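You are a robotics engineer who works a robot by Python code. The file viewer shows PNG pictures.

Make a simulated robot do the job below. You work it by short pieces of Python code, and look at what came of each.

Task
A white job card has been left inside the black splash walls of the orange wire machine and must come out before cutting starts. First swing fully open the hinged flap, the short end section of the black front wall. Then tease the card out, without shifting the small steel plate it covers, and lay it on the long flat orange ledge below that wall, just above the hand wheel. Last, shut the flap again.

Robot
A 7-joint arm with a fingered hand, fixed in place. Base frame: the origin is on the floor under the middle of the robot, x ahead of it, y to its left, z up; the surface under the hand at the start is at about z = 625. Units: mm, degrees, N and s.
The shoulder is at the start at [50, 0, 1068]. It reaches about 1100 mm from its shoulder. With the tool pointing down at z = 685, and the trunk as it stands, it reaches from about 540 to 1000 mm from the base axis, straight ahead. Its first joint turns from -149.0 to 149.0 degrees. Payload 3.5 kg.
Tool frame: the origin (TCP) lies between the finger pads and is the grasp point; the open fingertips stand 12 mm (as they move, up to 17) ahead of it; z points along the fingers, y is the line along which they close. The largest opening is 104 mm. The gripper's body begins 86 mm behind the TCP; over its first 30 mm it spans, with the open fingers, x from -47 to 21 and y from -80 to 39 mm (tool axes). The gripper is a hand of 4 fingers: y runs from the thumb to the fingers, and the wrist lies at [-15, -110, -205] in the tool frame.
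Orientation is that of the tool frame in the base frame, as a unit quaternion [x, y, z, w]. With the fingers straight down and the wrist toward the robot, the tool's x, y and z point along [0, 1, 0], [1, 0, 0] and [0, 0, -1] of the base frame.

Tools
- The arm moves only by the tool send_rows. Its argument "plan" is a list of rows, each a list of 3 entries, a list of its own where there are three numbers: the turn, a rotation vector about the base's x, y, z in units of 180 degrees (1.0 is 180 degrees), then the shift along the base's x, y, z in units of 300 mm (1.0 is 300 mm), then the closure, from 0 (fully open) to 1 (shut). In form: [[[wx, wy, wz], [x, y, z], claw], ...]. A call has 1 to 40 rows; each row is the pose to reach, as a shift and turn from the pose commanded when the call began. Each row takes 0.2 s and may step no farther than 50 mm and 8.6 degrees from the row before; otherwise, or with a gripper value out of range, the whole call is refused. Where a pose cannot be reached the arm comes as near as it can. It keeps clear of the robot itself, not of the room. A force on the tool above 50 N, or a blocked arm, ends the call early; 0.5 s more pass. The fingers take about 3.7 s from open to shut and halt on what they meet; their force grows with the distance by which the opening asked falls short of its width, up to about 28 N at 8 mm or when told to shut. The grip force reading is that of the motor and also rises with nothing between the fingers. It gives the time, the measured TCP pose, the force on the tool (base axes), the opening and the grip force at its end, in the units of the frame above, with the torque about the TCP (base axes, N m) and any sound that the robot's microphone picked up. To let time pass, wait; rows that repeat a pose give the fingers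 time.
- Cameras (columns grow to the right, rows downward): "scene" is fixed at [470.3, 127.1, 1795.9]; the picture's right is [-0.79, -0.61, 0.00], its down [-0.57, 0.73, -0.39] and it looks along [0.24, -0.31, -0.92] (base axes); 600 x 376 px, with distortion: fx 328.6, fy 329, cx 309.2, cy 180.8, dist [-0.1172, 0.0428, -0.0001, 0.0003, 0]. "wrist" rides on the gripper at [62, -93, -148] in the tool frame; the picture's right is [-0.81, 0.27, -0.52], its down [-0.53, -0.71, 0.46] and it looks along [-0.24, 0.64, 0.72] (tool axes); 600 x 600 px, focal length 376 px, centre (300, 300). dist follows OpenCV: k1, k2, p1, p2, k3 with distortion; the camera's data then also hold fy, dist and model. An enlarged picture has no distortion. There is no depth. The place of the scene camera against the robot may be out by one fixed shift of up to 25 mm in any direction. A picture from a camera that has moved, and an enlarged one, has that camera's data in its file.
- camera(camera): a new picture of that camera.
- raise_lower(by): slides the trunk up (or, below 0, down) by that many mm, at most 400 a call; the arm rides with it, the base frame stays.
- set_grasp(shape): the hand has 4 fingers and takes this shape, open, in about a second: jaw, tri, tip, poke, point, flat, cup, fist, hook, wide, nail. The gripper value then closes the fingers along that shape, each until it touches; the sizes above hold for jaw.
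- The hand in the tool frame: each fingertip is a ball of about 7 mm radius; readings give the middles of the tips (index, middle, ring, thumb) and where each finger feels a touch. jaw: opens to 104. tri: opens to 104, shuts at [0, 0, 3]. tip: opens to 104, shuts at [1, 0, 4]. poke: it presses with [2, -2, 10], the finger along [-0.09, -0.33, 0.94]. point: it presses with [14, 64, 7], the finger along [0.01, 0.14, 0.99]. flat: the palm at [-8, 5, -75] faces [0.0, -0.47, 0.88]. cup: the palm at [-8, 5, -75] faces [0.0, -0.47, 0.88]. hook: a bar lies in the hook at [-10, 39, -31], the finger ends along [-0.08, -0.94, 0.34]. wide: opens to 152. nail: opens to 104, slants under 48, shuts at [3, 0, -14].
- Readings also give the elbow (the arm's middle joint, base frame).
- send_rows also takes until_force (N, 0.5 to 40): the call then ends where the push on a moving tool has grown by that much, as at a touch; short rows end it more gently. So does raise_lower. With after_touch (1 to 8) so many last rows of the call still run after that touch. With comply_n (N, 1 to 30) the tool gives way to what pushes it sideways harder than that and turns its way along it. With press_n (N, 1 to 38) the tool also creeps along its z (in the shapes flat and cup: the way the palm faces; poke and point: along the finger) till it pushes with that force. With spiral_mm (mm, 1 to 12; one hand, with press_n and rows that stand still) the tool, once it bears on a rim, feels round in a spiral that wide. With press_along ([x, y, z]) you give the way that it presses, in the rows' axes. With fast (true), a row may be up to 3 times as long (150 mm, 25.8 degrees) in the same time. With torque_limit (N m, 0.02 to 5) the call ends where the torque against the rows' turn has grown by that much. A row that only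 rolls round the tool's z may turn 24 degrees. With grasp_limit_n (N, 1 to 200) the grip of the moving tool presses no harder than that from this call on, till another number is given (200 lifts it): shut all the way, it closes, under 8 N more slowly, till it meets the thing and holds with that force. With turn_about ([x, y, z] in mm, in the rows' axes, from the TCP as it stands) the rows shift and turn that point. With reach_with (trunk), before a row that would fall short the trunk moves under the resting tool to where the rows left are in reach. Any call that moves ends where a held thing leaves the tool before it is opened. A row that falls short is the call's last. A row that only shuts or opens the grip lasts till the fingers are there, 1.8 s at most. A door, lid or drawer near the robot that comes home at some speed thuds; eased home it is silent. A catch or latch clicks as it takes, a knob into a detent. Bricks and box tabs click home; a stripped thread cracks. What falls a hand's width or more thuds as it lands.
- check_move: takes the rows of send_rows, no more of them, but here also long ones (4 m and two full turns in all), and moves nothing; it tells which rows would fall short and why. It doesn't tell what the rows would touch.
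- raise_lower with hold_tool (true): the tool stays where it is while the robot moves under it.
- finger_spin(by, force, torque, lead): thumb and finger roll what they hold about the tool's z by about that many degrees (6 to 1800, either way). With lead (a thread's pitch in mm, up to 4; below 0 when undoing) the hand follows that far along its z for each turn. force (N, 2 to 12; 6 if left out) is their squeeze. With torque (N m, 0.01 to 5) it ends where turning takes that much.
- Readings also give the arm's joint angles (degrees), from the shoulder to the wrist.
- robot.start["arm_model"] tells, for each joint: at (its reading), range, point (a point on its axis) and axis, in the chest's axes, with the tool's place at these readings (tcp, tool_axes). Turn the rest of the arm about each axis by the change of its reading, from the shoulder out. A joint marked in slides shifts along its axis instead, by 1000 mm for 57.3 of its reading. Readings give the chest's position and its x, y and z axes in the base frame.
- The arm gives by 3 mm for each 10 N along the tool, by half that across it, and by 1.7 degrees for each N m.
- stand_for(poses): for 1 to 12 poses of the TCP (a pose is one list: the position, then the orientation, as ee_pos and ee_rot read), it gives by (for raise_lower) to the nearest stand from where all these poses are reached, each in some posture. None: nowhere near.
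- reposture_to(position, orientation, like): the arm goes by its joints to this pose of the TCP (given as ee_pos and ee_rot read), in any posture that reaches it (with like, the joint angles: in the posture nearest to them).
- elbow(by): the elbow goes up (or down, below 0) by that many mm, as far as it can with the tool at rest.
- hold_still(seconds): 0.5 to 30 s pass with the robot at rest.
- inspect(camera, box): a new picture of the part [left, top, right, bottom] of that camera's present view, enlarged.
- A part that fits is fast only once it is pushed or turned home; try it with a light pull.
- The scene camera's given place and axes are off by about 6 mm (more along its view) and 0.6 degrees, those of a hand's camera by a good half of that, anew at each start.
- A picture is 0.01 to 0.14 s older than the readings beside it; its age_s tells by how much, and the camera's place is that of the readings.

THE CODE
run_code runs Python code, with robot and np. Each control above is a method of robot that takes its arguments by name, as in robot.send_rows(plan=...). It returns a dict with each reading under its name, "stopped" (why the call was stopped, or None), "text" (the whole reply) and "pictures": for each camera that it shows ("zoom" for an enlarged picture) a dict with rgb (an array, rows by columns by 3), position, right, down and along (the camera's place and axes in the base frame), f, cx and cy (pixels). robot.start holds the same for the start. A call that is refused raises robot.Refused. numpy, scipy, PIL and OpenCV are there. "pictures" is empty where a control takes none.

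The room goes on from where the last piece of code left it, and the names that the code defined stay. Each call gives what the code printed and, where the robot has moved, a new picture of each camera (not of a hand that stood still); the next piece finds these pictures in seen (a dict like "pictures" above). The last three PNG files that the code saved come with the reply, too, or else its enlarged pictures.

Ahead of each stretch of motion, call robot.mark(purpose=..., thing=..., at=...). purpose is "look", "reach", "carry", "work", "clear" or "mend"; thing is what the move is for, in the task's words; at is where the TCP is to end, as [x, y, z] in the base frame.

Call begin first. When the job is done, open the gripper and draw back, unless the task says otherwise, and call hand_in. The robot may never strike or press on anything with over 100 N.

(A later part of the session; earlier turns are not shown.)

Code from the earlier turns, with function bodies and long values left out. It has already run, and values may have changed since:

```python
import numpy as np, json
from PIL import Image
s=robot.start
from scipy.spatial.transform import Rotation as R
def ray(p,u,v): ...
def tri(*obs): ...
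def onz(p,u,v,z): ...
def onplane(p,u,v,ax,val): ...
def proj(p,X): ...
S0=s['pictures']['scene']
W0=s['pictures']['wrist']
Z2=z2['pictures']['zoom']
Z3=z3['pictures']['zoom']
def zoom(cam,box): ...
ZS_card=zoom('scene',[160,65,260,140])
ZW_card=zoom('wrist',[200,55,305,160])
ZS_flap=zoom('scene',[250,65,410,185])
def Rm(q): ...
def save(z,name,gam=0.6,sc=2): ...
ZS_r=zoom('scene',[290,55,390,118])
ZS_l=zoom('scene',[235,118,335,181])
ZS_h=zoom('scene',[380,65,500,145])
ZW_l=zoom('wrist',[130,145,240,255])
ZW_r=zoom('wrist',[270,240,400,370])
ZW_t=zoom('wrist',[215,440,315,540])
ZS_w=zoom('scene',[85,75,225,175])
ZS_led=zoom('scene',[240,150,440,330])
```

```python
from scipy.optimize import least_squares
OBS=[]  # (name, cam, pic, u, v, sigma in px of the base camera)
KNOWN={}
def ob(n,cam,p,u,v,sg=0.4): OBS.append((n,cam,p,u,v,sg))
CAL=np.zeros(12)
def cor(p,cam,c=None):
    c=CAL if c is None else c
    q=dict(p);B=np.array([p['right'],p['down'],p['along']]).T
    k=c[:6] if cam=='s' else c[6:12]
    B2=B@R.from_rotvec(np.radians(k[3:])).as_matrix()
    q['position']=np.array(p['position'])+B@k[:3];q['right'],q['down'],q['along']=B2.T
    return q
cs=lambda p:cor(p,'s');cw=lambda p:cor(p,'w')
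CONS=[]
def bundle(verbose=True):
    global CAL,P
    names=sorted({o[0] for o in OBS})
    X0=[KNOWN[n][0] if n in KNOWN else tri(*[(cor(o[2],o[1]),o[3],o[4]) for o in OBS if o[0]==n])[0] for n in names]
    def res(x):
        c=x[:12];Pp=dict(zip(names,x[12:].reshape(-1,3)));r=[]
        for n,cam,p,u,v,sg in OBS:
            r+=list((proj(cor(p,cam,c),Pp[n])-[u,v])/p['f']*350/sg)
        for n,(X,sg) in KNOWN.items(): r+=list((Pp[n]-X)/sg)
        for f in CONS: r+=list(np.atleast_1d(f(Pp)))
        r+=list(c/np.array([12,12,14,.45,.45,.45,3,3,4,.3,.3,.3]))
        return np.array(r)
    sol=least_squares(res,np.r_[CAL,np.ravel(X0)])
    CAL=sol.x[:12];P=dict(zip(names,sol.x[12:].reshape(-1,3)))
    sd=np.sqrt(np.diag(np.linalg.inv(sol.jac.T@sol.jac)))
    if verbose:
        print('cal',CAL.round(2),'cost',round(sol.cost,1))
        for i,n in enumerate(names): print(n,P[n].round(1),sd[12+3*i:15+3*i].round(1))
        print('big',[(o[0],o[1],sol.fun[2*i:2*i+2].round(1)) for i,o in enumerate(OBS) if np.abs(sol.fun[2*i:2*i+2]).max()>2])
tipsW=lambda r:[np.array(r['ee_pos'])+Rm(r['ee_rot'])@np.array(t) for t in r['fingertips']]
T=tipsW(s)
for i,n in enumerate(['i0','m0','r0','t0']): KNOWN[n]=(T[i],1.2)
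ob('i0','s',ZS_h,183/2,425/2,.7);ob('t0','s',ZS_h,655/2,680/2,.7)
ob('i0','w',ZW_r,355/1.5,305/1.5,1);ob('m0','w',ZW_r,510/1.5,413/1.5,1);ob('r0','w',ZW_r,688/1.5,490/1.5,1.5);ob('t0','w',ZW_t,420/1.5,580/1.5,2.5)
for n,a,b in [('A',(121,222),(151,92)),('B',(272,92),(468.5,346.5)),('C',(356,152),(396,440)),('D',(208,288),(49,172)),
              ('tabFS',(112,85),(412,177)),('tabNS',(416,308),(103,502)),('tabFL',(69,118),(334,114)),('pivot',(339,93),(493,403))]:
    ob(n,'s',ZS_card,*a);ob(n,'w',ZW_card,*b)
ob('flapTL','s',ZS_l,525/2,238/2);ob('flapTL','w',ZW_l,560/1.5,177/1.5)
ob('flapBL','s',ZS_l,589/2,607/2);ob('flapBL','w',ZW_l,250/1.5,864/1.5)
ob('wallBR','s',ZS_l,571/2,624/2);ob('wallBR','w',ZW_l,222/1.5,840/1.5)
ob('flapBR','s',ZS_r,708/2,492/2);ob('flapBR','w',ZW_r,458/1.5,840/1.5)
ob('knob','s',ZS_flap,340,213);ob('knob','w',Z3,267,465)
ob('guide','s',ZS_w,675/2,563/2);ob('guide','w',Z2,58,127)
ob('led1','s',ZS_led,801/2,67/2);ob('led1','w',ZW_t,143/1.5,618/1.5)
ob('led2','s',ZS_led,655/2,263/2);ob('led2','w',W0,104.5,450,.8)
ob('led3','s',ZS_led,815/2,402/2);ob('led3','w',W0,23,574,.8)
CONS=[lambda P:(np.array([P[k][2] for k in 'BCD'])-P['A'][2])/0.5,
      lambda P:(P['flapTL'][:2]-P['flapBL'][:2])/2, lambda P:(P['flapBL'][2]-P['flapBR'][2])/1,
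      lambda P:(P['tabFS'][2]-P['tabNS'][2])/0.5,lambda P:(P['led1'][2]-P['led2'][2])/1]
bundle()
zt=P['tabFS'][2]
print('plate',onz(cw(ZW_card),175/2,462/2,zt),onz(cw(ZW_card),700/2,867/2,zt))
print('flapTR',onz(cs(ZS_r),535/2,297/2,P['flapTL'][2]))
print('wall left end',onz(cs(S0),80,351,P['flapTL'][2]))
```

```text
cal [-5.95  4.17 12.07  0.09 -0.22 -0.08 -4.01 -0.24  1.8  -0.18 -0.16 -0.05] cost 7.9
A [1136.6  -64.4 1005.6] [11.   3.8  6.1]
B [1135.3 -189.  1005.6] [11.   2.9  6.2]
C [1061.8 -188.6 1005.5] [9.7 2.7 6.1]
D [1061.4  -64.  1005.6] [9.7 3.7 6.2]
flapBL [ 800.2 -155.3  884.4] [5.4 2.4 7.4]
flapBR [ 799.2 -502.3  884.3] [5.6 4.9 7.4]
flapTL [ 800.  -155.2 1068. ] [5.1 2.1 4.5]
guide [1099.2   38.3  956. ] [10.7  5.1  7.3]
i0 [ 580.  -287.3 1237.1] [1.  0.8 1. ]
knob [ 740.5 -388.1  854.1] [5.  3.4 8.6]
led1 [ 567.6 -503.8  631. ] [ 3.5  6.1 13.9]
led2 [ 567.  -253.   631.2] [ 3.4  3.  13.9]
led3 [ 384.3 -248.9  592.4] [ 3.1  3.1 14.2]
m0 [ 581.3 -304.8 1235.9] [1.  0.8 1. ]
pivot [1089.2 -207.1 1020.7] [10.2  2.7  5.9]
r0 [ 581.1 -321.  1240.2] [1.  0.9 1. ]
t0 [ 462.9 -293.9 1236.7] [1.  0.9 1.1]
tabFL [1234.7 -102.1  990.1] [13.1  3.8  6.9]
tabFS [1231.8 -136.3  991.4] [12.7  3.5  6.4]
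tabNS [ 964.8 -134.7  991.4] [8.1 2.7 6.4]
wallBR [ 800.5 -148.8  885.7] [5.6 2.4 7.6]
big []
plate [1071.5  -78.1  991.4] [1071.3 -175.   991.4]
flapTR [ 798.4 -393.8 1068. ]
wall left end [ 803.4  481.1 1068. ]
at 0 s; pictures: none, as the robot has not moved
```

```python
from scipy.spatial.transform import Slerp
from scipy.ndimage import gaussian_filter1d
zt=1072
print('flap top edges',onz(cs(ZS_l),480/2,207/2,zt),onz(cs(ZS_l),512/2,228/2,zt),onz(cs(ZS_r),508/2,262/2,zt))
print('right wall',onz(cs(ZS_r),460/2,266/2,zt),onz(cs(ZS_r),482/2,252/2,zt),onz(cs(ZS_r),25/2,0,zt))
print('ledge',[onz(cs(ZS_led),u/2,v/2,628) for u,v in [(402,594),(655,263),(520,432),(275,752),(0,680)]])
AM=s['arm_model']
def fk(q,trunk=0):
    Tm=np.eye(4);pts=[]
    for i in range(7):
        a=np.array(AM['axis'][i]);p=np.array(AM['point'][i]);d=q[i]-AM['at'][i];M=np.eye(4)
        pts.append(Tm[:3,:3]@p+Tm[:3,3])
        if AM['slides'][i]: M[:3,3]=a*d*1000/57.3
        else:
            M[:3,:3]=R.from_rotvec(a*np.radians(d)).as_matrix();M[:3,3]=p-M[:3,:3]@p
        Tm=Tm@M
    c=np.array(s['chest position'])+[0,0,trunk]
    return Tm[:3,:3]@AM['tcp']+Tm[:3,3]+c,[p+c for p in pts]
R0=R.from_matrix(np.array([[0,1,0],[1,0,0],[0,0,-1]]).T)
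WC=R.from_quat(s['ee_rot']).inv().apply(np.array(AM['point'][5])-AM['tcp']);print('wrist in tool',WC)
CMD=[np.array(s['ee_pos']),R.from_quat(s['ee_rot']),0.0]
Rz=lambda a:R.from_euler('z',a,degrees=True);Ry=lambda a:R.from_euler('y',a,degrees=True);Rx=lambda a:R.from_euler('x',a,degrees=True)
def rows(poses):
    return [[((r*CMD[1].inv()).as_rotvec()/np.pi).tolist(),((np.array(p)-CMD[0])/300).tolist(),float(np.clip(c,0,1))] for p,r,c in poses]
def path(wps,v=40,w=7.5,sm=0.8,nmin=2):
    W=[tuple(CMD)]+[(np.array(p,float),r,c) for p,r,c in wps]
    d=[max(np.linalg.norm(b[0]-a[0])/v,np.degrees((b[1]*a[1].inv()).magnitude())/w,1e-3) for a,b in zip(W,W[1:])]
    t=np.r_[0,np.cumsum(d)];pad=2*sm
    tt=np.arange(-3*pad,t[-1]+3*pad,0.02);tc=np.clip(tt,0,t[-1])
    Pp=np.array([np.interp(tc,t,[x[0][k] for x in W]) for k in range(3)]).T
    Q=Slerp(t,R.concatenate([x[1] for x in W]))(tc).as_quat()
    for i in range(1,len(Q)):
        if Q[i]@Q[i-1]<0:Q[i]*=-1
    C=np.interp(tc,t,[x[2] for x in W])
    Pp=gaussian_filter1d(Pp,sm/0.02,axis=0,truncate=2);Q=gaussian_filter1d(Q,sm/0.02,axis=0,truncate=2)
    n=max(nmin,int(np.ceil(t[-1]+1.5*pad)))
    ts=np.linspace(-.75*pad,t[-1]+.75*pad,n+1)[1:];ix=np.searchsorted(tt,ts)
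    out=[(Pp[i],R.from_quat(Q[i]),C[i]) for i in ix];out[-1]=W[-1]
    return out
LAST=s
def show(r):
    print(r['text'])
def go(poses,**kw):
    global LAST
    r=robot.send_rows(plan=rows(poses),**kw);LAST=r
    if r['stopped'] or any(k in kw for k in('comply_n','press_n')):
        CMD[:]=[np.array(r['ee_pos']),R.from_quat(r['ee_rot']),poses[-1][2]]
    else: CMD[:]=[np.array(poses[-1][0],float),poses[-1][1],poses[-1][2]]
    show(r);return r
def chk(poses): print(robot.check_move(plan=rows(poses))['text'])
H=np.array([803,-153,0.]);G=np.array([807,-330,1045.])
chk([([807,-330,1115],R0,.4),(G,R0,.4)]+[(H+Rz(-a).apply(G-H),Rz(-a)*R0,1) for a in range(15,181,15)])
```

```text
flap top edges [ 810.4 -153.5 1072. ] [ 801.7 -153.8 1072. ] [ 807.9 -395.3 1072. ]
right wall [ 816.1 -387.4 1072. ] [ 814.5 -393.9 1072. ] [ 950.  -387.8 1072. ]
ledge [array([568.3, 106. , 628. ]), array([ 566.9, -255.3,  628. ]), array([571.6, -59. , 628. ]), array([572.7, 259. , 628. ]), array([781.6, 356. , 628. ])]
wrist in tool [ -14.74408413 -110.32094988 -205.3       ]
would fall short: row 10, 11, 12, 13, 14 (row 10: joint 6 at its end (1 is at the shoulder); short by 33.0 mm and 11.0 degrees; no clear posture reaches the last pose from here; with reach_with the robot looks for a place from which the rows are in reach)
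fingertips at the last pose, as now bent (base frame): [[741.0, 18.0, 1043.0], [740.0, 35.0, 1042.0], [740.0, 52.0, 1046.0], [858.0, 24.0, 1044.0]]
at 0 s; pictures: scene, wrist
```

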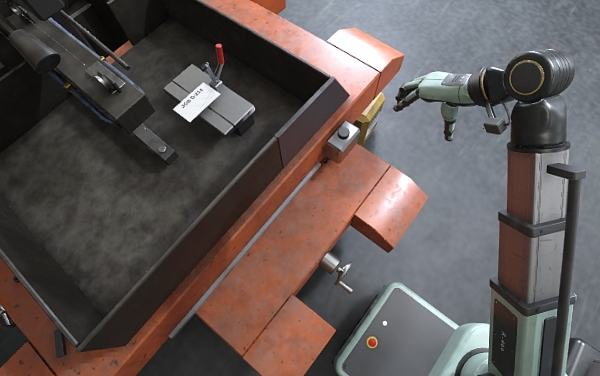

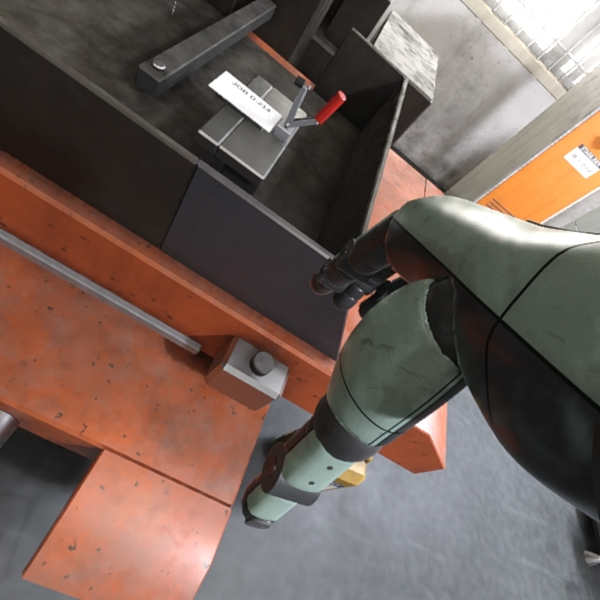

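```python
a7=R.from_quat(s['ee_rot']).inv().apply(AM['axis'][6])
def ik(p,r,trunk=0):
    W=np.array(p)+r.apply(WC);d=W-np.array([49.4,0.3,1068.3+trunk]);L=np.linalg.norm(d);d/=L
    a=r.apply(a7);j6=np.degrees(np.arccos(d@a))
    side=np.cross([0,0,1],d);side/=np.linalg.norm(side);up=np.cross(d,side)
    j5=np.degrees(np.arctan2(a@side,-a@up))
    n=np.cross(d,a);n/=np.linalg.norm(n);xt=r.apply([1,0,0])
    j7=np.degrees(np.arctan2(np.cross(n,xt)@a,n@xt))
    return dict(W=W.round(),L=round(L),el=round(np.degrees(np.arcsin(d[2]))),j5=round(j5),j6=round(-j6),j7=round(j7))
print(ik(s['ee_pos'],R0))
for tr in (0,150):
  for lean in (0,20,30):
    print('trunk',tr,'lean',lean)
    for a in (0,45,90,110,130,150,170):
        print('  ',a,ik(H+Rz(-a).apply(G-H),Rz(-a)*Rx(lean)*R0,tr))
RC=R.from_matrix(np.array([[0,-1,0],[0,0,-1],[1,0,0]]).T)
for tr in (0,150):
  for tilt in (0,15,25):
    print(tr,tilt,ik([1070,-60,1005],Ry(tilt)*RC,tr))
```

```text
{'W': array([ 412., -309., 1445.]), 'L': 607, 'el': 38, 'j5': 23, 'j6': -98, 'j7': -31}
trunk 0 lean 0
   0 {'W': array([ 697., -345., 1250.]), 'L': 756, 'el': 14, 'j5': 17, 'j6': -71, 'j7': -29}
   45 {'W': array([ 592., -213., 1250.]), 'L': 611, 'el': 17, 'j5': -15, 'j6': -73, 'j7': 23}
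   90 {'W': array([ 611.,  -47., 1250.]), 'L': 592, 'el': 18, 'j5': -38, 'j6': -101, 'j7': 75}
   110 {'W': array([ 659.,   12., 1250.]), 'L': 636, 'el': 17, 'j5': -39, 'j6': -116, 'j7': 97}
   130 {'W': array([ 724.,   52., 1250.]), 'L': 701, 'el': 15, 'j5': -33, 'j6': -128, 'j7': 119}
   150 {'W': array([ 799.,   66., 1250.]), 'L': 774, 'el': 14, 'j5': -21, 'j6': -136, 'j7': 144}
   170 {'W': array([ 874.,   54., 1250.]), 'L': 847, 'el': 12, 'j5': -6, 'j6': -139, 'j7': 171}
trunk 0 lean 20
   0 {'W': array([ 697., -414., 1233.]), 'L': 786, 'el': 12, 'j5': 34, 'j6': -79, 'j7': -26}
   45 {'W': array([ 543., -262., 1233.]), 'L': 583, 'el': 16, 'j5': 5, 'j6': -65, 'j7': 23}
   90 {'W': array([ 542.,  -47., 1233.]), 'L': 521, 'el': 18, 'j5': -35, 'j6': -86, 'j7': 87}
   110 {'W': array([ 594.,   36., 1233.]), 'L': 570, 'el': 17, 'j5': -42, 'j6': -102, 'j7': 109}
   130 {'W': array([ 671.,   96., 1233.]), 'L': 650, 'el': 15, 'j5': -42, 'j6': -117, 'j7': 130}
   150 {'W': array([ 765.,  126., 1233.]), 'L': 745, 'el': 13, 'j5': -36, 'j6': -129, 'j7': 150}
   170 {'W': array([ 862.,  123., 1233.]), 'L': 838, 'el': 11, 'j5': -25, 'j6': -137, 'j7': 172}
trunk 0 lean 30
   0 {'W': array([ 697., -445., 1215.]), 'L': 800, 'el': 11, 'j5': 43, 'j6': -82, 'j7': -23}
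   45 {'W': array([ 521., -285., 1215.]), 'L': 570, 'el': 15, 'j5': 16, 'j6': -61, 'j7': 22}
   90 {'W': array([ 511.,  -47., 1215.]), 'L': 486, 'el': 18, 'j5': -35, 'j6': -77, 'j7': 93}
   110 {'W': array([ 565.,   47., 1215.]), 'L': 538, 'el': 16, 'j5': -46, 'j6': -95, 'j7': 117}
   130 {'W': array([ 647.,  116., 1215.]), 'L': 627, 'el': 14, 'j5': -48, 'j6': -112, 'j7': 136}
   150 {'W': array([ 749.,  153., 1215.]), 'L': 731, 'el': 12, 'j5': -44, 'j6': -126, 'j7': 154}
   170 {'W': array([ 857.,  153., 1215.]), 'L': 835, 'el': 10, 'j5': -34, 'j6': -136, 'j7': 174}
trunk 150 lean 0
   0 {'W': array([ 697., -345., 1250.]), 'L': 734, 'el': 2, 'j5': 19, 'j6': -60, 'j7': -33}
   45 {'W': array([ 592., -213., 1250.]), 'L': 584, 'el': 3, 'j5': -16, 'j6': -60, 'j7': 28}
   90 {'W': array([ 611.,  -47., 1250.]), 'L': 565, 'el': 3, 'j5': -37, 'j6': -90, 'j7': 84}
   110 {'W': array([ 659.,   12., 1250.]), 'L': 611, 'el': 3, 'j5': -35, 'j6': -105, 'j7': 105}
   130 {'W': array([ 724.,   52., 1250.]), 'L': 678, 'el': 3, 'j5': -29, 'j6': -117, 'j7': 127}
   150 {'W': array([ 799.,   66., 1250.]), 'L': 753, 'el': 2, 'j5': -18, 'j6': -125, 'j7': 149}
   170 {'W': array([ 874.,   54., 1250.]), 'L': 827, 'el': 2, 'j5': -5, 'j6': -129, 'j7': 172}
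trunk 150 lean 20
   0 {'W': array([ 697., -414., 1233.]), 'L': 769, 'el': 1, 'j5': 36, 'j6': -70, 'j7': -32}
   45 {'W': array([ 543., -262., 1233.]), 'L': 560, 'el': 1, 'j5': 6, 'j6': -51, 'j7': 22}
   90 {'W': array([ 542.,  -47., 1233.]), 'L': 495, 'el': 2, 'j5': -37, 'j6': -72, 'j7': 97}
   110 {'W': array([ 594.,   36., 1233.]), 'L': 546, 'el': 2, 'j5': -41, 'j6': -91, 'j7': 120}
   130 {'W': array([ 671.,   96., 1233.]), 'L': 629, 'el': 1, 'j5': -39, 'j6': -107, 'j7': 139}
   150 {'W': array([ 765.,  126., 1233.]), 'L': 726, 'el': 1, 'j5': -32, 'j6': -119, 'j7': 158}
   170 {'W': array([ 862.,  123., 1233.]), 'L': 822, 'el': 1, 'j5': -21, 'j6': -127, 'j7': 178}
trunk 150 lean 30
   0 {'W': array([ 697., -445., 1215.]), 'L': 786, 'el': 0, 'j5': 44, 'j6': -74, 'j7': -31}
   45 {'W': array([ 521., -285., 1215.]), 'L': 551, 'el': 0, 'j5': 19, 'j6': -47, 'j7': 16}
   90 {'W': array([ 511.,  -47., 1215.]), 'L': 464, 'el': 0, 'j5': -39, 'j6': -63, 'j7': 104}
   110 {'W': array([ 565.,   47., 1215.]), 'L': 517, 'el': 0, 'j5': -46, 'j6': -84, 'j7': 128}
   130 {'W': array([ 647.,  116., 1215.]), 'L': 609, 'el': 0, 'j5': -45, 'j6': -102, 'j7': 146}
   150 {'W': array([ 749.,  153., 1215.]), 'L': 716, 'el': 0, 'j5': -39, 'j6': -117, 'j7': 163}
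   170 {'W': array([ 857.,  153., 1215.]), 'L': 822, 'el': 0, 'j5': -29, 'j6': -127, 'j7': -179}
0 0 {'W': array([ 865.,  -45., 1115.]), 'L': 818, 'el': 3, 'j5': 4, 'j6': -40, 'j7': 175}
0 15 {'W': array([ 900.,  -45., 1165.]), 'L': 858, 'el': 6, 'j5': 2, 'j6': -58, 'j7': 176}
0 25 {'W': array([ 931.,  -45., 1192.]), 'L': 891, 'el': 8, 'j5': 2, 'j6': -70, 'j7': 177}
150 0 {'W': array([ 865.,  -45., 1115.]), 'L': 823, 'el': -7, 'j5': 5, 'j6': -30, 'j7': 174}
150 15 {'W': array([ 900.,  -45., 1165.]), 'L': 854, 'el': -4, 'j5': 3, 'j6': -48, 'j7': 176}
150 25 {'W': array([ 931.,  -45., 1192.]), 'L': 883, 'el': -2, 'j5': 2, 'j6': -60, 'j7': 177}
at 0 s; pictures: none, as the robot has not moved
```

```python
RF=Rx(15)*R0
G=np.array([806,-310,1048.])
robot.mark(purpose='reach',thing='hinged flap',at=G.tolist())
r1=go(path([([740,-310,1165],Rx(11)*R0,.3),([804,-315,1115],RF,.45)]))
```

```text
t: 2.9
ee_pos: [802.8, -314.0, 1115.5]
ee_rot: [0.701, 0.702, 0.09, -0.09]
wrist_force: [0.1, 0.2, 1.0]
moment: [0.0, 0.02, 0.01]
grip_width: 56.4
finger_force: 0.0
shape: jaw
fingertips: [[6.4, 35.7, 4.4], [-11.2, 36.2, 4.3], [-27.3, 36.5, -0.1], [0.0, -35.5, 3.0]]
joint angles: [30.7, 108.0, 11.6, 10.5, 29.2, -81.1, -23.4]
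elbow: [611.3, -333.1, 1278.7]
joints allow a turn about the tool's z of: [110.0, -40.0]
trunk travel left (down, up): [-553.0, 157.0]
chest position: [-0.8, 0.1, 1067.7]
chest axes: [[1.0, 0.0, 0.0002], [0.0, 1.0, 0.0002], [-0.0002, -0.0002, 1.0]]
at 3 s; pictures: scene, wrist
```

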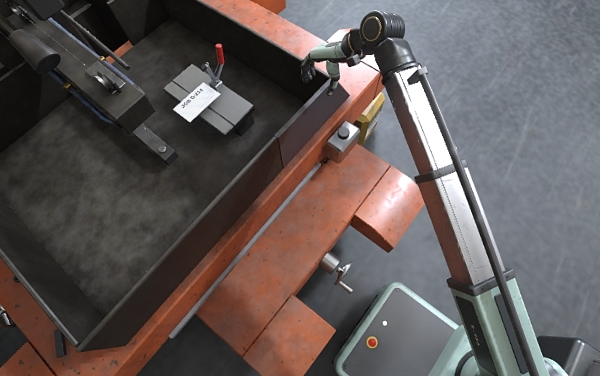

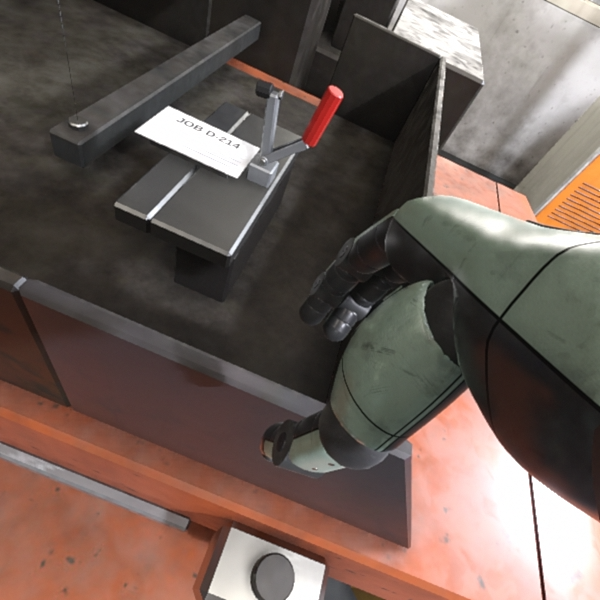

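```python
W1=seen['wrist'];S1=seen['scene']
W1c=zoom('wrist',[105,70,285,250]);save(W1c,'a.png',sc=2,gam=.8)
W1l=zoom('wrist',[0,270,140,410]);save(W1l,'b.png',sc=1.5)
W1r=zoom('wrist',[330,430,460,560]);save(W1r,'c.png',sc=1.5)
for n in ['A','B','C','D','tabFS','tabNS','tabFL','pivot']: print(n,(2*proj(cw(W1c),P[n])).round())
for n in ['flapTL','flapBL','wallBR']: print(n,(1.5*proj(cw(W1l),P[n])).round())
for n in ['flapBR']: print(n,(1.5*proj(cw(W1r),P[n])).round())
for n in ['knob','guide']: print(n,(proj(cw(W1),P[n])).round())
```

```text
A [424. 241.]
B [1036.  527.]
C [883. 723.]
D [195. 411.]
tabFS [953. 279.]
tabNS [278. 978.]
tabFL [812. 212.]
pivot [1058.  615.]
flapTL [111. 189.]
flapBL [471. 922.]
wallBR [428. 899.]
flapBR [557. 853.]
knob [275. 583.]
guide [ 77. 121.]
at 3 s; pictures: a.png, b.png, c.png
```

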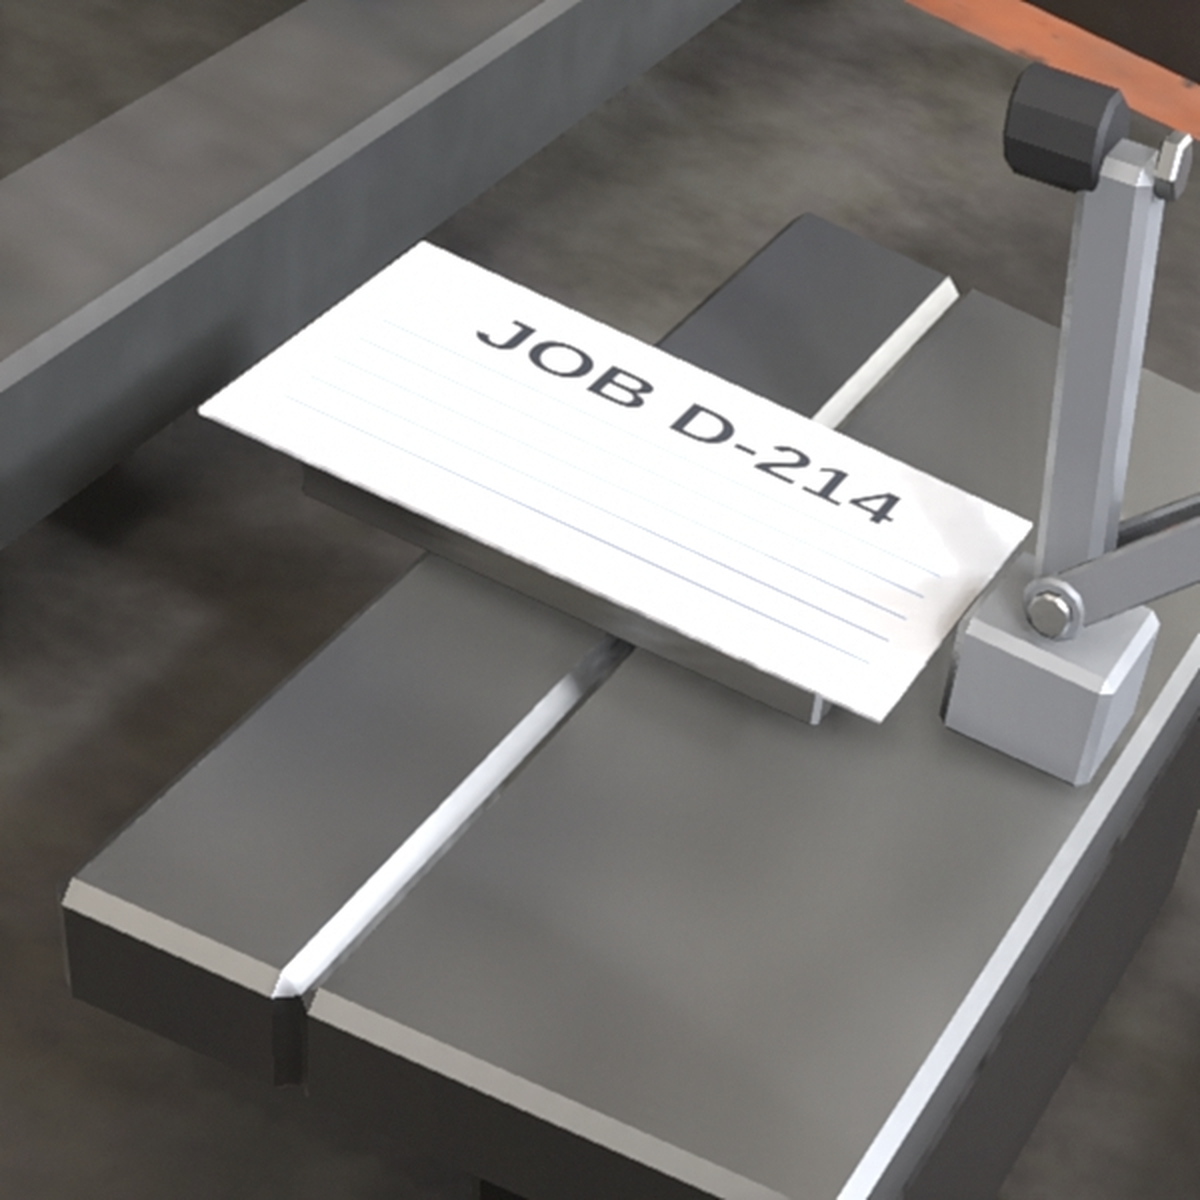

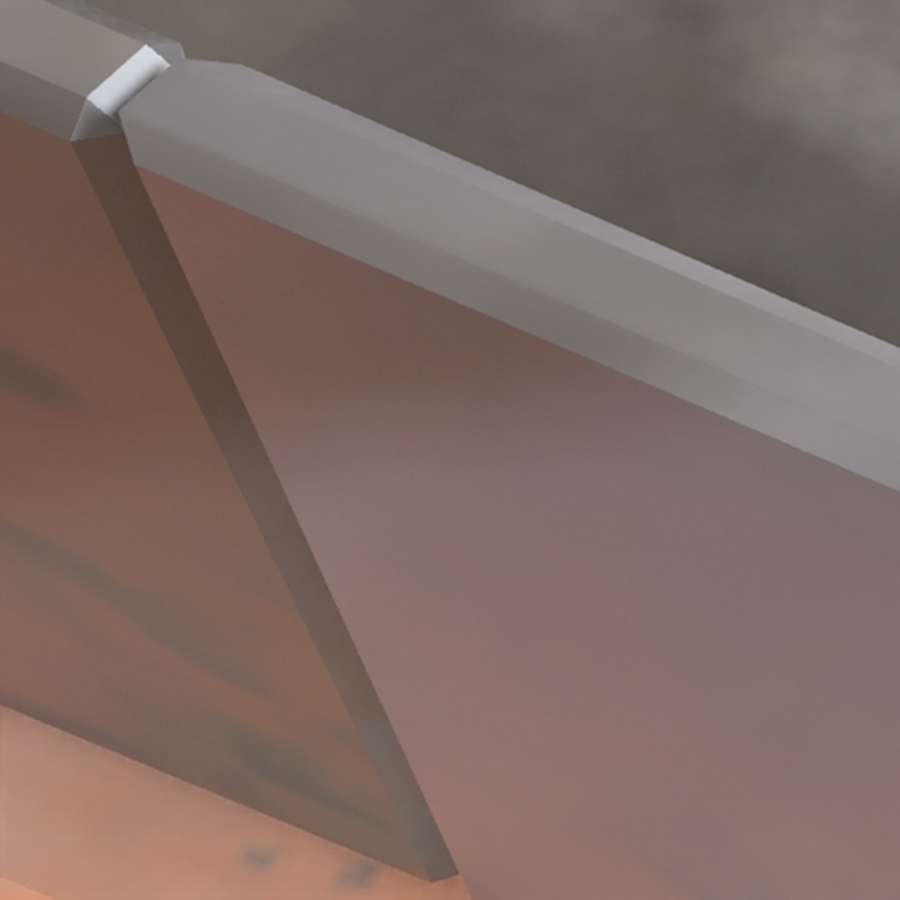

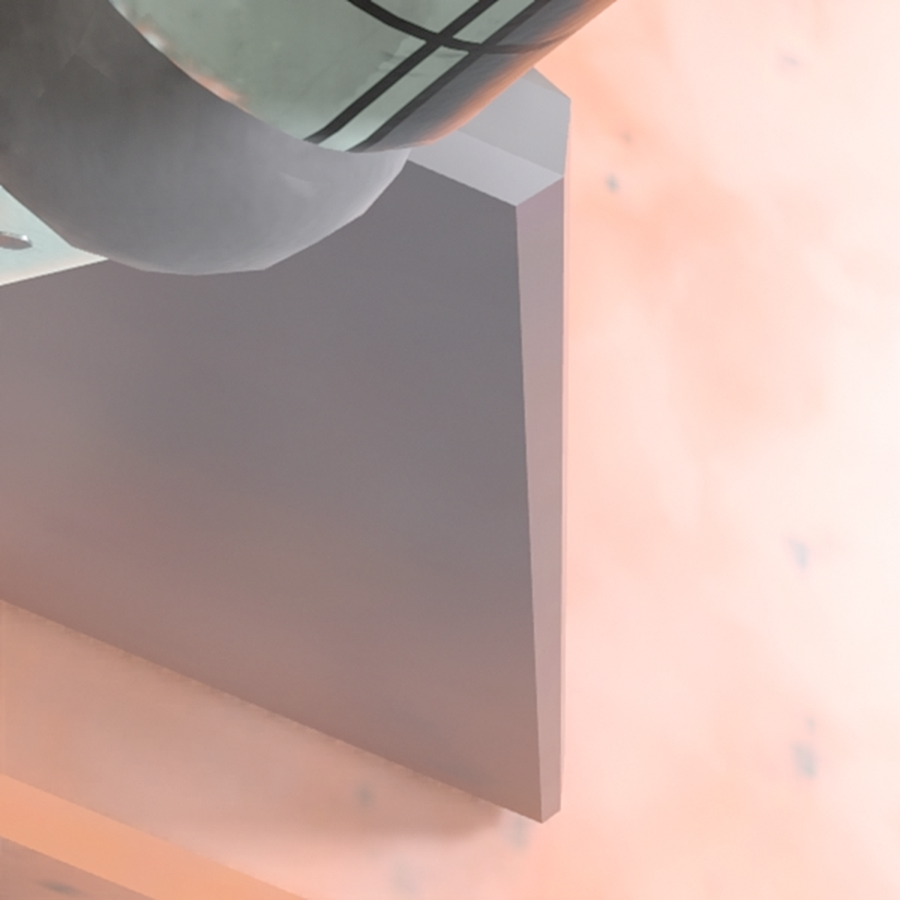

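```python
for n,(u,v) in dict(A=(423,240),B=(1033,523),C=(880,721),D=(198,410),tabFS=(948,277),tabNS=(283,971),tabFL=(808,212),pivot=(1048,611)).items(): ob(n,'w',W1c,u/2,v/2)
ob('flapTL','w',W1l,133/1.5,163/1.5,1);ob('wallBR','w',W1l,430/1.5,881/1.5,.6)
ob('flapBR','w',W1r,543/1.5,823/1.5,.6);ob('knob','w',W1,274,578,1);ob('guide','w',W1,78.5,121,.8)
ob('flapTR','w',W1r,517/1.5,206/1.5,1);ob('flapTR','s',ZS_r,535/2,297/2)
ob('wallTR','w',W1l,72/1.5,141/1.5,.8);ob('wallTR','w',ZW_l,521/1.5,155/1.5);ob('wallTR','s',ZS_l,506/2,262/2)
ob('plL','w',W1c,304/2,491/2);ob('plL','w',ZW_card,174/2,462/2)
ob('plR','w',W1c,815/2,724/2);ob('plR','w',ZW_card,698/2,867/2)
bundle()
print('flap top',onz(cw(W1l),120/1.5,113/1.5,P['flapTL'][2]+3),onz(cw(W1l),186/1.5,60/1.5,P['flapTL'][2]+3),onz(cw(W1l),243/1.5,66/1.5,P['flapTL'][2]))
```

```text
cal [-6.74  5.5   3.88  0.01 -0.34 -0.34 -3.47  0.2  -0.59  0.   -0.36 -0.22] cost 11.9
A [1142.2  -58.  1003.2] [2.  1.4 1.9]
B [1141.6 -184.3 1003.2] [2.2 1.1 1.9]
C [1066.7 -184.4 1003.1] [1.9 1.1 1.9]
D [1066.2  -58.2 1003.2] [1.8 1.4 1.9]
flapBL [ 802.8 -151.8  880. ] [1.6 1.3 2.2]
flapBR [ 803.4 -502.8  879.8] [1.7 1.7 2.2]
flapTL [ 802.6 -151.9 1065.9] [1.2 1.  1.7]
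flapTR [ 804.4 -396.1 1062.1] [3.4 4.  7.1]
guide [1104.4   45.6  952.7] [2.1 1.7 2.4]
i0 [ 580.4 -287.1 1237. ] [0.9 0.8 1. ]
knob [ 743.2 -387.4  849.7] [1.6 1.6 2.7]
led1 [ 568.9 -505.   624. ] [2.1 3.7 6.9]
led2 [ 567.  -251.5  624.2] [1.9 2.6 6.9]
led3 [ 382.2 -248.3  584.9] [1.6 2.9 7.8]
m0 [ 581.5 -304.6 1236.1] [1.  0.8 1. ]
pivot [1093.9 -202.3 1018.8] [2.5 1.1 2.1]
plL [1074.8  -72.5  990.1] [3.  1.8 2.6]
plR [1076.5 -170.1  988.9] [4.1 1.5 3.3]
r0 [ 581.2 -320.9 1240.4] [1.  0.9 1. ]
t0 [ 462.3 -294.2 1236.7] [0.9 0.9 1.1]
tabFL [1241.   -95.7  988. ] [2.8 1.5 2.2]
tabFS [1238.8 -130.1  989. ] [2.5 1.4 2. ]
tabNS [ 969.  -130.4  988.9] [1.6 1.1 2. ]
wallBR [ 802.2 -145.1  882.5] [1.3 1.3 2.2]
wallTR [ 802.9 -145.6 1064.6] [1.2 1.  1.7]
big []
flap top [ 805.1 -149.6 1068.9] [ 812.3 -150.1 1068.9] [ 815.5 -152.2 1065.9]
at 3 s; pictures: none, as the robot has not moved
```

```python
G=np.array([809,-310,1047.])
robot.mark(purpose='reach',thing='hinged flap',at=G.tolist())
r=go(path([(G,RF,.62)],v=25)+[(G,RF,1),(G,RF,1)],grasp_limit_n=15)
```

```text
t: 6.7
ee_pos: [810.8, -311.1, 1046.8]
ee_rot: [0.7, 0.702, 0.093, -0.091]
wrist_force: [3.5, -0.1, -0.4]
mean force: [4.06, -0.05, -0.01]
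moment: [-0.05, -0.07, 0.08]
grip_width: 8.3
finger_force: 15.1
shape: jaw
fingertips: [[5.2, 11.2, 4.2], [-10.9, 12.3, 3.7], [-28.0, 12.1, -0.9], [0.2, -10.8, 2.3]]
touch: [[5.5, 6.4, 3.8], [-10.5, 6.9, 4.3], [-27.5, 6.5, 0.7], [0.3, -5.6, 2.9]]
joint angles: [30.2, 103.0, 11.2, 10.1, 29.7, -76.5, -25.4]
elbow: [613.0, -326.7, 1217.8]
joints allow a turn about the tool's z of: [120.0, -40.0]
trunk travel left (down, up): [-553.0, 157.0]
chest position: [1.4, -0.8, 1068.1]
chest axes: [[1.0, 0.0, -0.0003], [0.0, 1.0, 0.0002], [0.0003, -0.0002, 1.0]]
at 7 s; pictures: scene, wrist
```

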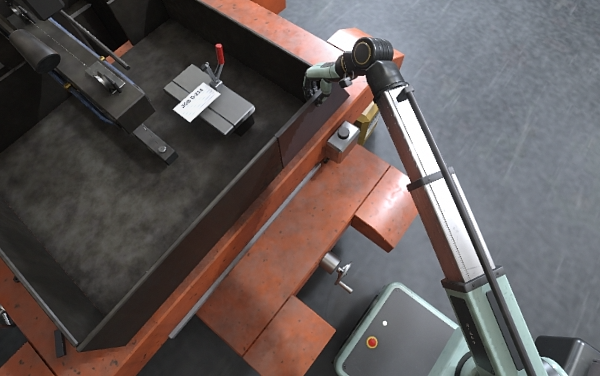

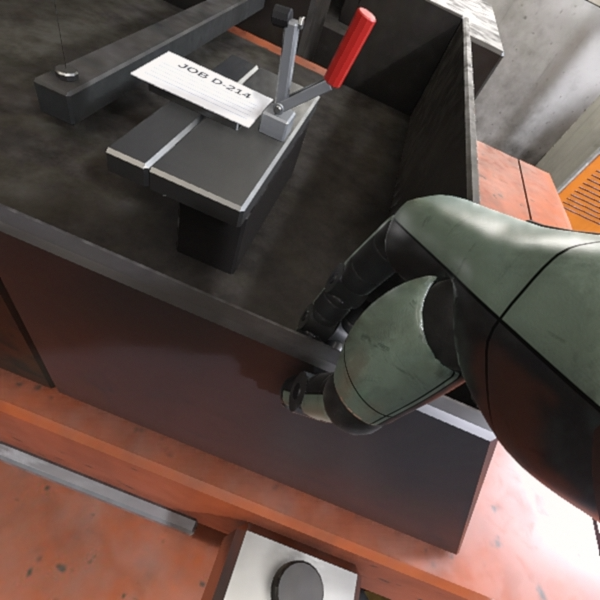

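```python
W2=seen['wrist'];W2c=zoom('wrist',[95,20,315,240])
H=np.array([809,-149,0.])
def arc(a,c=1): return (H+Rz(-a).apply(G-H),Rz(-a)*RF,c)
robot.mark(purpose='work',thing='hinged flap',at=arc(90)[0].tolist())
r=go([arc(a) for a in (1.5,4,7,10,13,15)],until_force=18)
za=zoom('scene',[250,65,410,185]);save(za,'a.png')
```

```text
t: 8.1
ee_pos: [803.3, -310.8, 1047.2]
ee_rot: [0.721, 0.68, 0.098, -0.085]
wrist_force: [2.4, -0.5, -0.8]
moment: [0.01, -0.08, 0.09]
grip_width: 7.2
finger_force: 15.2
shape: jaw
fingertips: [[7.1, 12.5, 4.9], [-9.7, 13.6, 4.7], [-28.5, 16.4, 1.7], [0.7, -10.5, 2.2]]
touch: [[5.9, 8.6, 4.8], [-10.6, 9.2, 5.0], [-27.8, 10.4, 1.4], [-0.5, -4.9, 2.2]]
joint angles: [30.2, 103.2, 10.8, 9.7, 28.3, -74.5, -22.3]
elbow: [602.2, -321.8, 1219.2]
joints allow a turn about the tool's z of: [120.0, -40.0]
trunk travel left (down, up): [-553.0, 157.0]
chest position: [0.9, -0.7, 1068.0]
chest axes: [[1.0, -0.0003, -0.0001], [0.0003, 1.0, 0.0001], [0.0001, -0.0001, 1.0]]
stopped in row 4: the force on the tool changed by as much as was asked; the commanded pose now lies on the row's line, as far along as the tool got
at 8 s; pictures: scene, wrist, a.png
```

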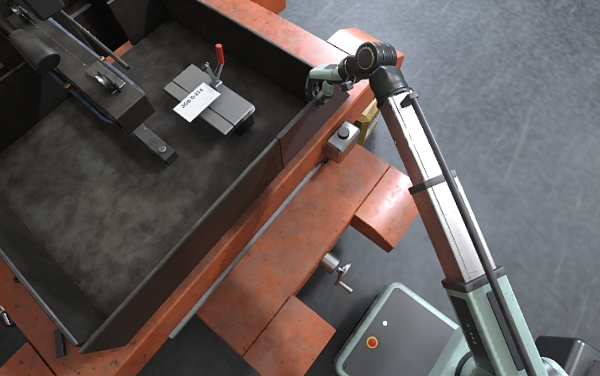

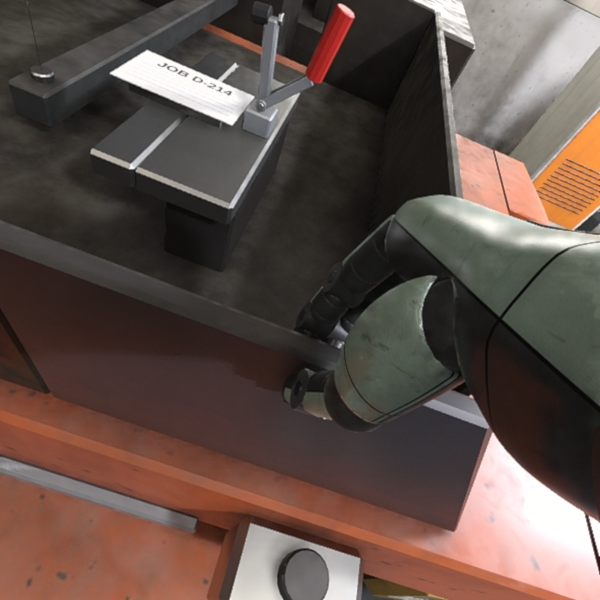

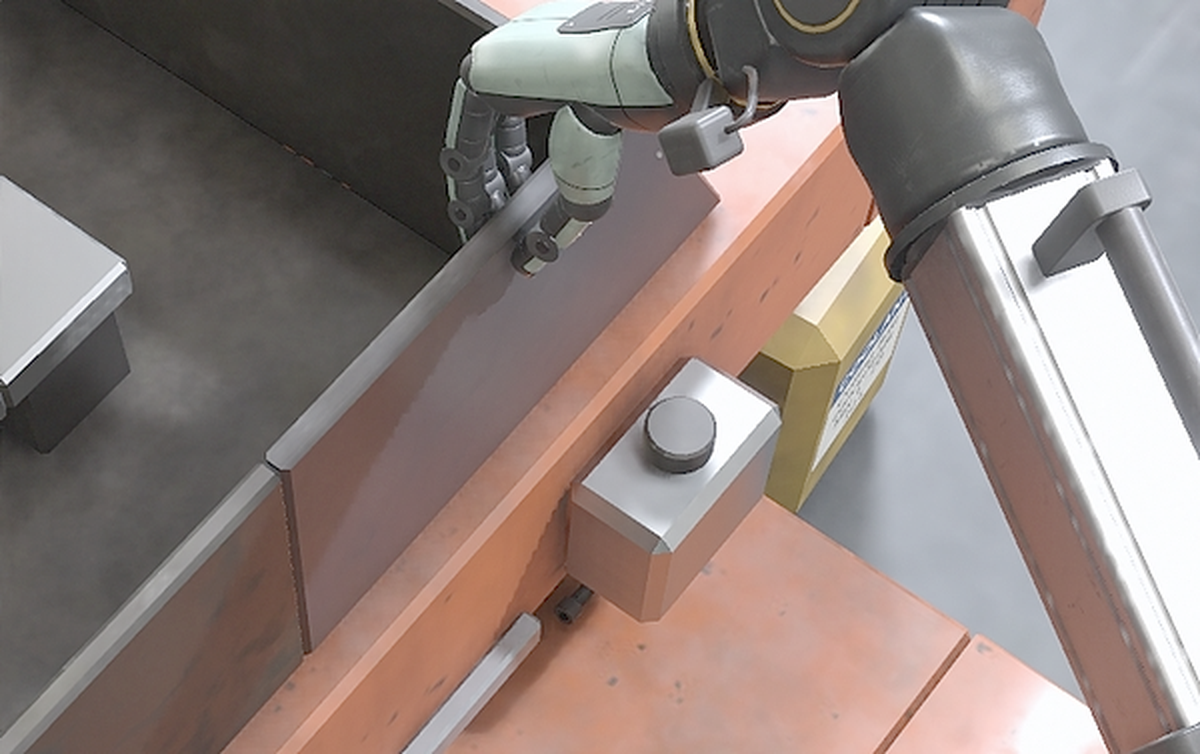

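```python
zl=zoom('scene',[235,118,335,181]);save(zl,'a.png')
zr=zoom('scene',[290,55,390,118]);save(zr,'b.png')
g=lambda z:(255*(z['rgb'].mean(2)/255)**.6).astype(np.uint8)
Image.fromarray(np.dstack([g(ZS_flap),g(za),g(za)])).resize((1200,754),Image.LANCZOS).save('c.png')
```

```text
at 8 s; pictures: a.png, b.png, c.png
```

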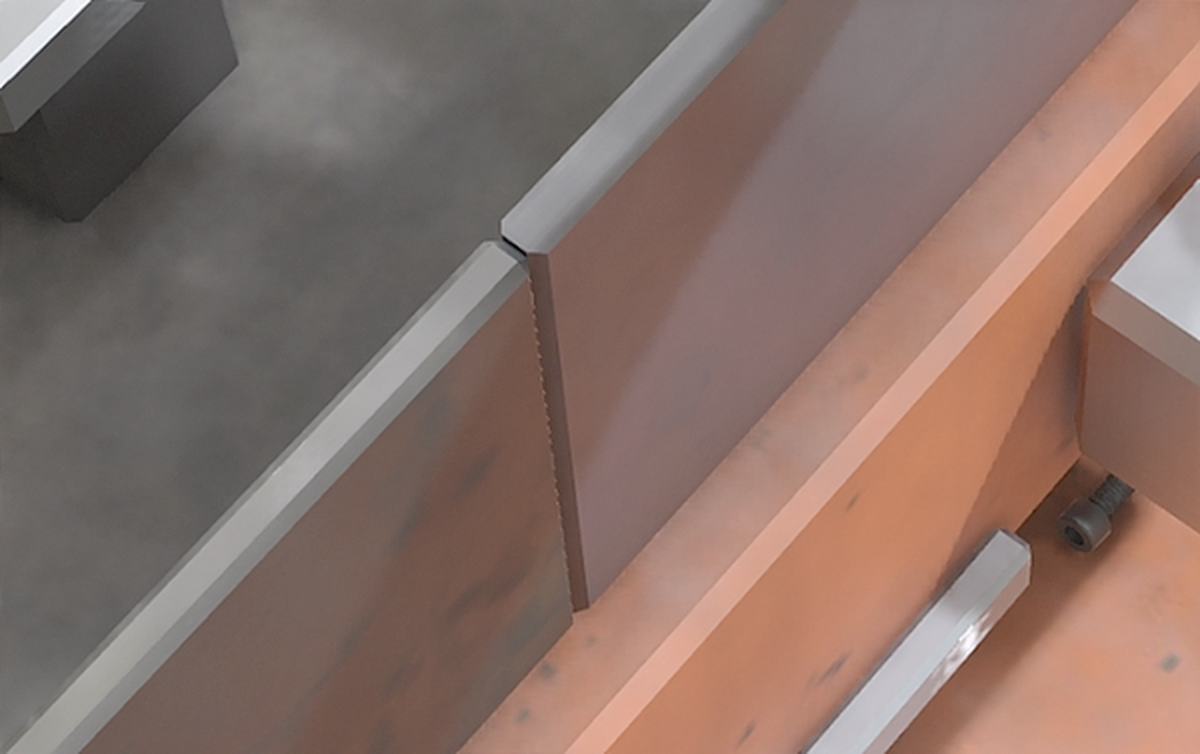

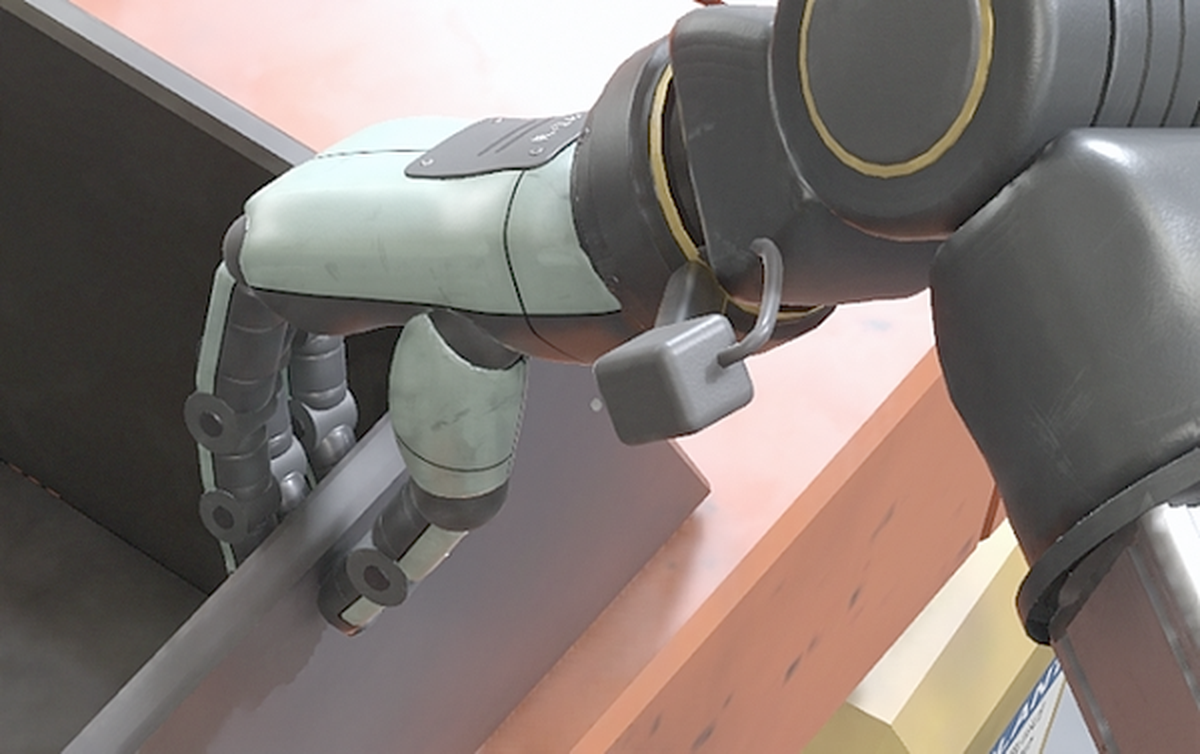

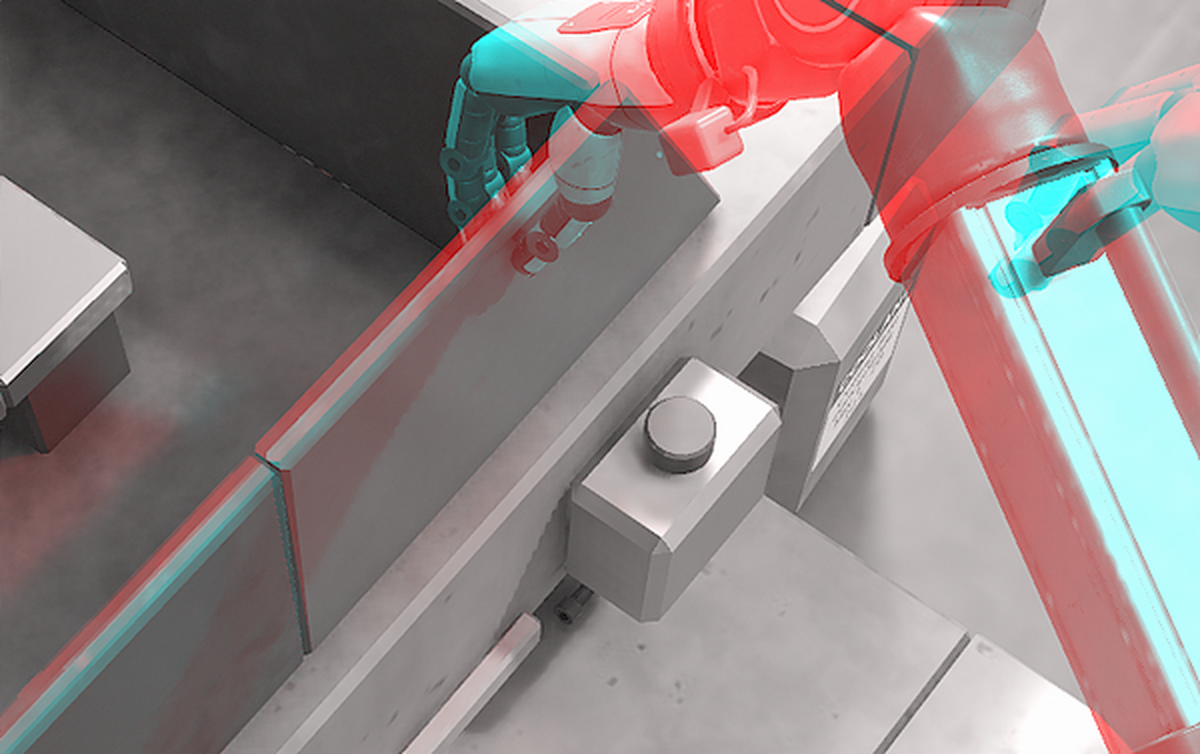

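```python
print('flapTL now',onz(cs(zl),548/2,254/2,P['flapTL'][2]),'wallTR now',onz(cs(zl),528/2,277/2,P['wallTR'][2]))
for z in (870,880,890,900):
    print(z,onz(cs(ZS_r),10/2,465/2,z),onz(cs(ZS_r),185/2,580/2,z),onz(cw(W1),393,140,z),onz(cw(W1),378,210,z),onz(cw(W1),329,395,z))
print('right wall top',onz(cs(ZS_r),460/2,266/2,1069),onz(cs(ZS_r),482/2,252/2,1069),onz(cs(ZS_r),25/2,0,1069),onz(cw(W1),443,58,1069),onz(cw(W1),430,195,1069))
S3=seen['scene']
Image.fromarray(np.dstack([g(S0),g(S3),g(S3)])).resize((1500,940),Image.LANCZOS).save('c.png')
z=zoom('scene',[0,260,180,376]);save(z,'a.png')
z=zoom('scene',[100,0,340,130]);save(z,'b.png',gam=.45)
```

```text
flapTL now [ 796.  -152.  1065.9] wallTR now [ 796.3 -145.6 1064.6]
870 [ 976.9 -388.   870. ] [ 909.7 -387.9  870. ] [1630.5 -377.3  870. ] [1333.3 -386.5  870. ] [ 930.1 -387.6  870. ]
880 [ 971.4 -382.3  880. ] [ 905.  -382.2  880. ] [1607.6 -375.1  880. ] [1317.8 -384.1  880. ] [ 924.6 -385.1  880. ]
890 [ 965.9 -376.6  890. ] [ 900.2 -376.5  890. ] [1584.8 -372.9  890. ] [1302.3 -381.7  890. ] [ 919.1 -382.6  890. ]
900 [ 960.5 -371.   900. ] [ 895.5 -370.9  900. ] [1561.9 -370.7  900. ] [1286.8 -379.2  900. ] [ 913.6 -380.2  900. ]
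right wall top [ 820.5 -387.3 1069. ] [ 818.9 -394.  1069. ] [ 956.  -386.9 1069. ] [1591.1 -384.1 1069. ] [1093.  -389.5 1069. ]
at 8 s; pictures: c.png, a.png, b.png
```

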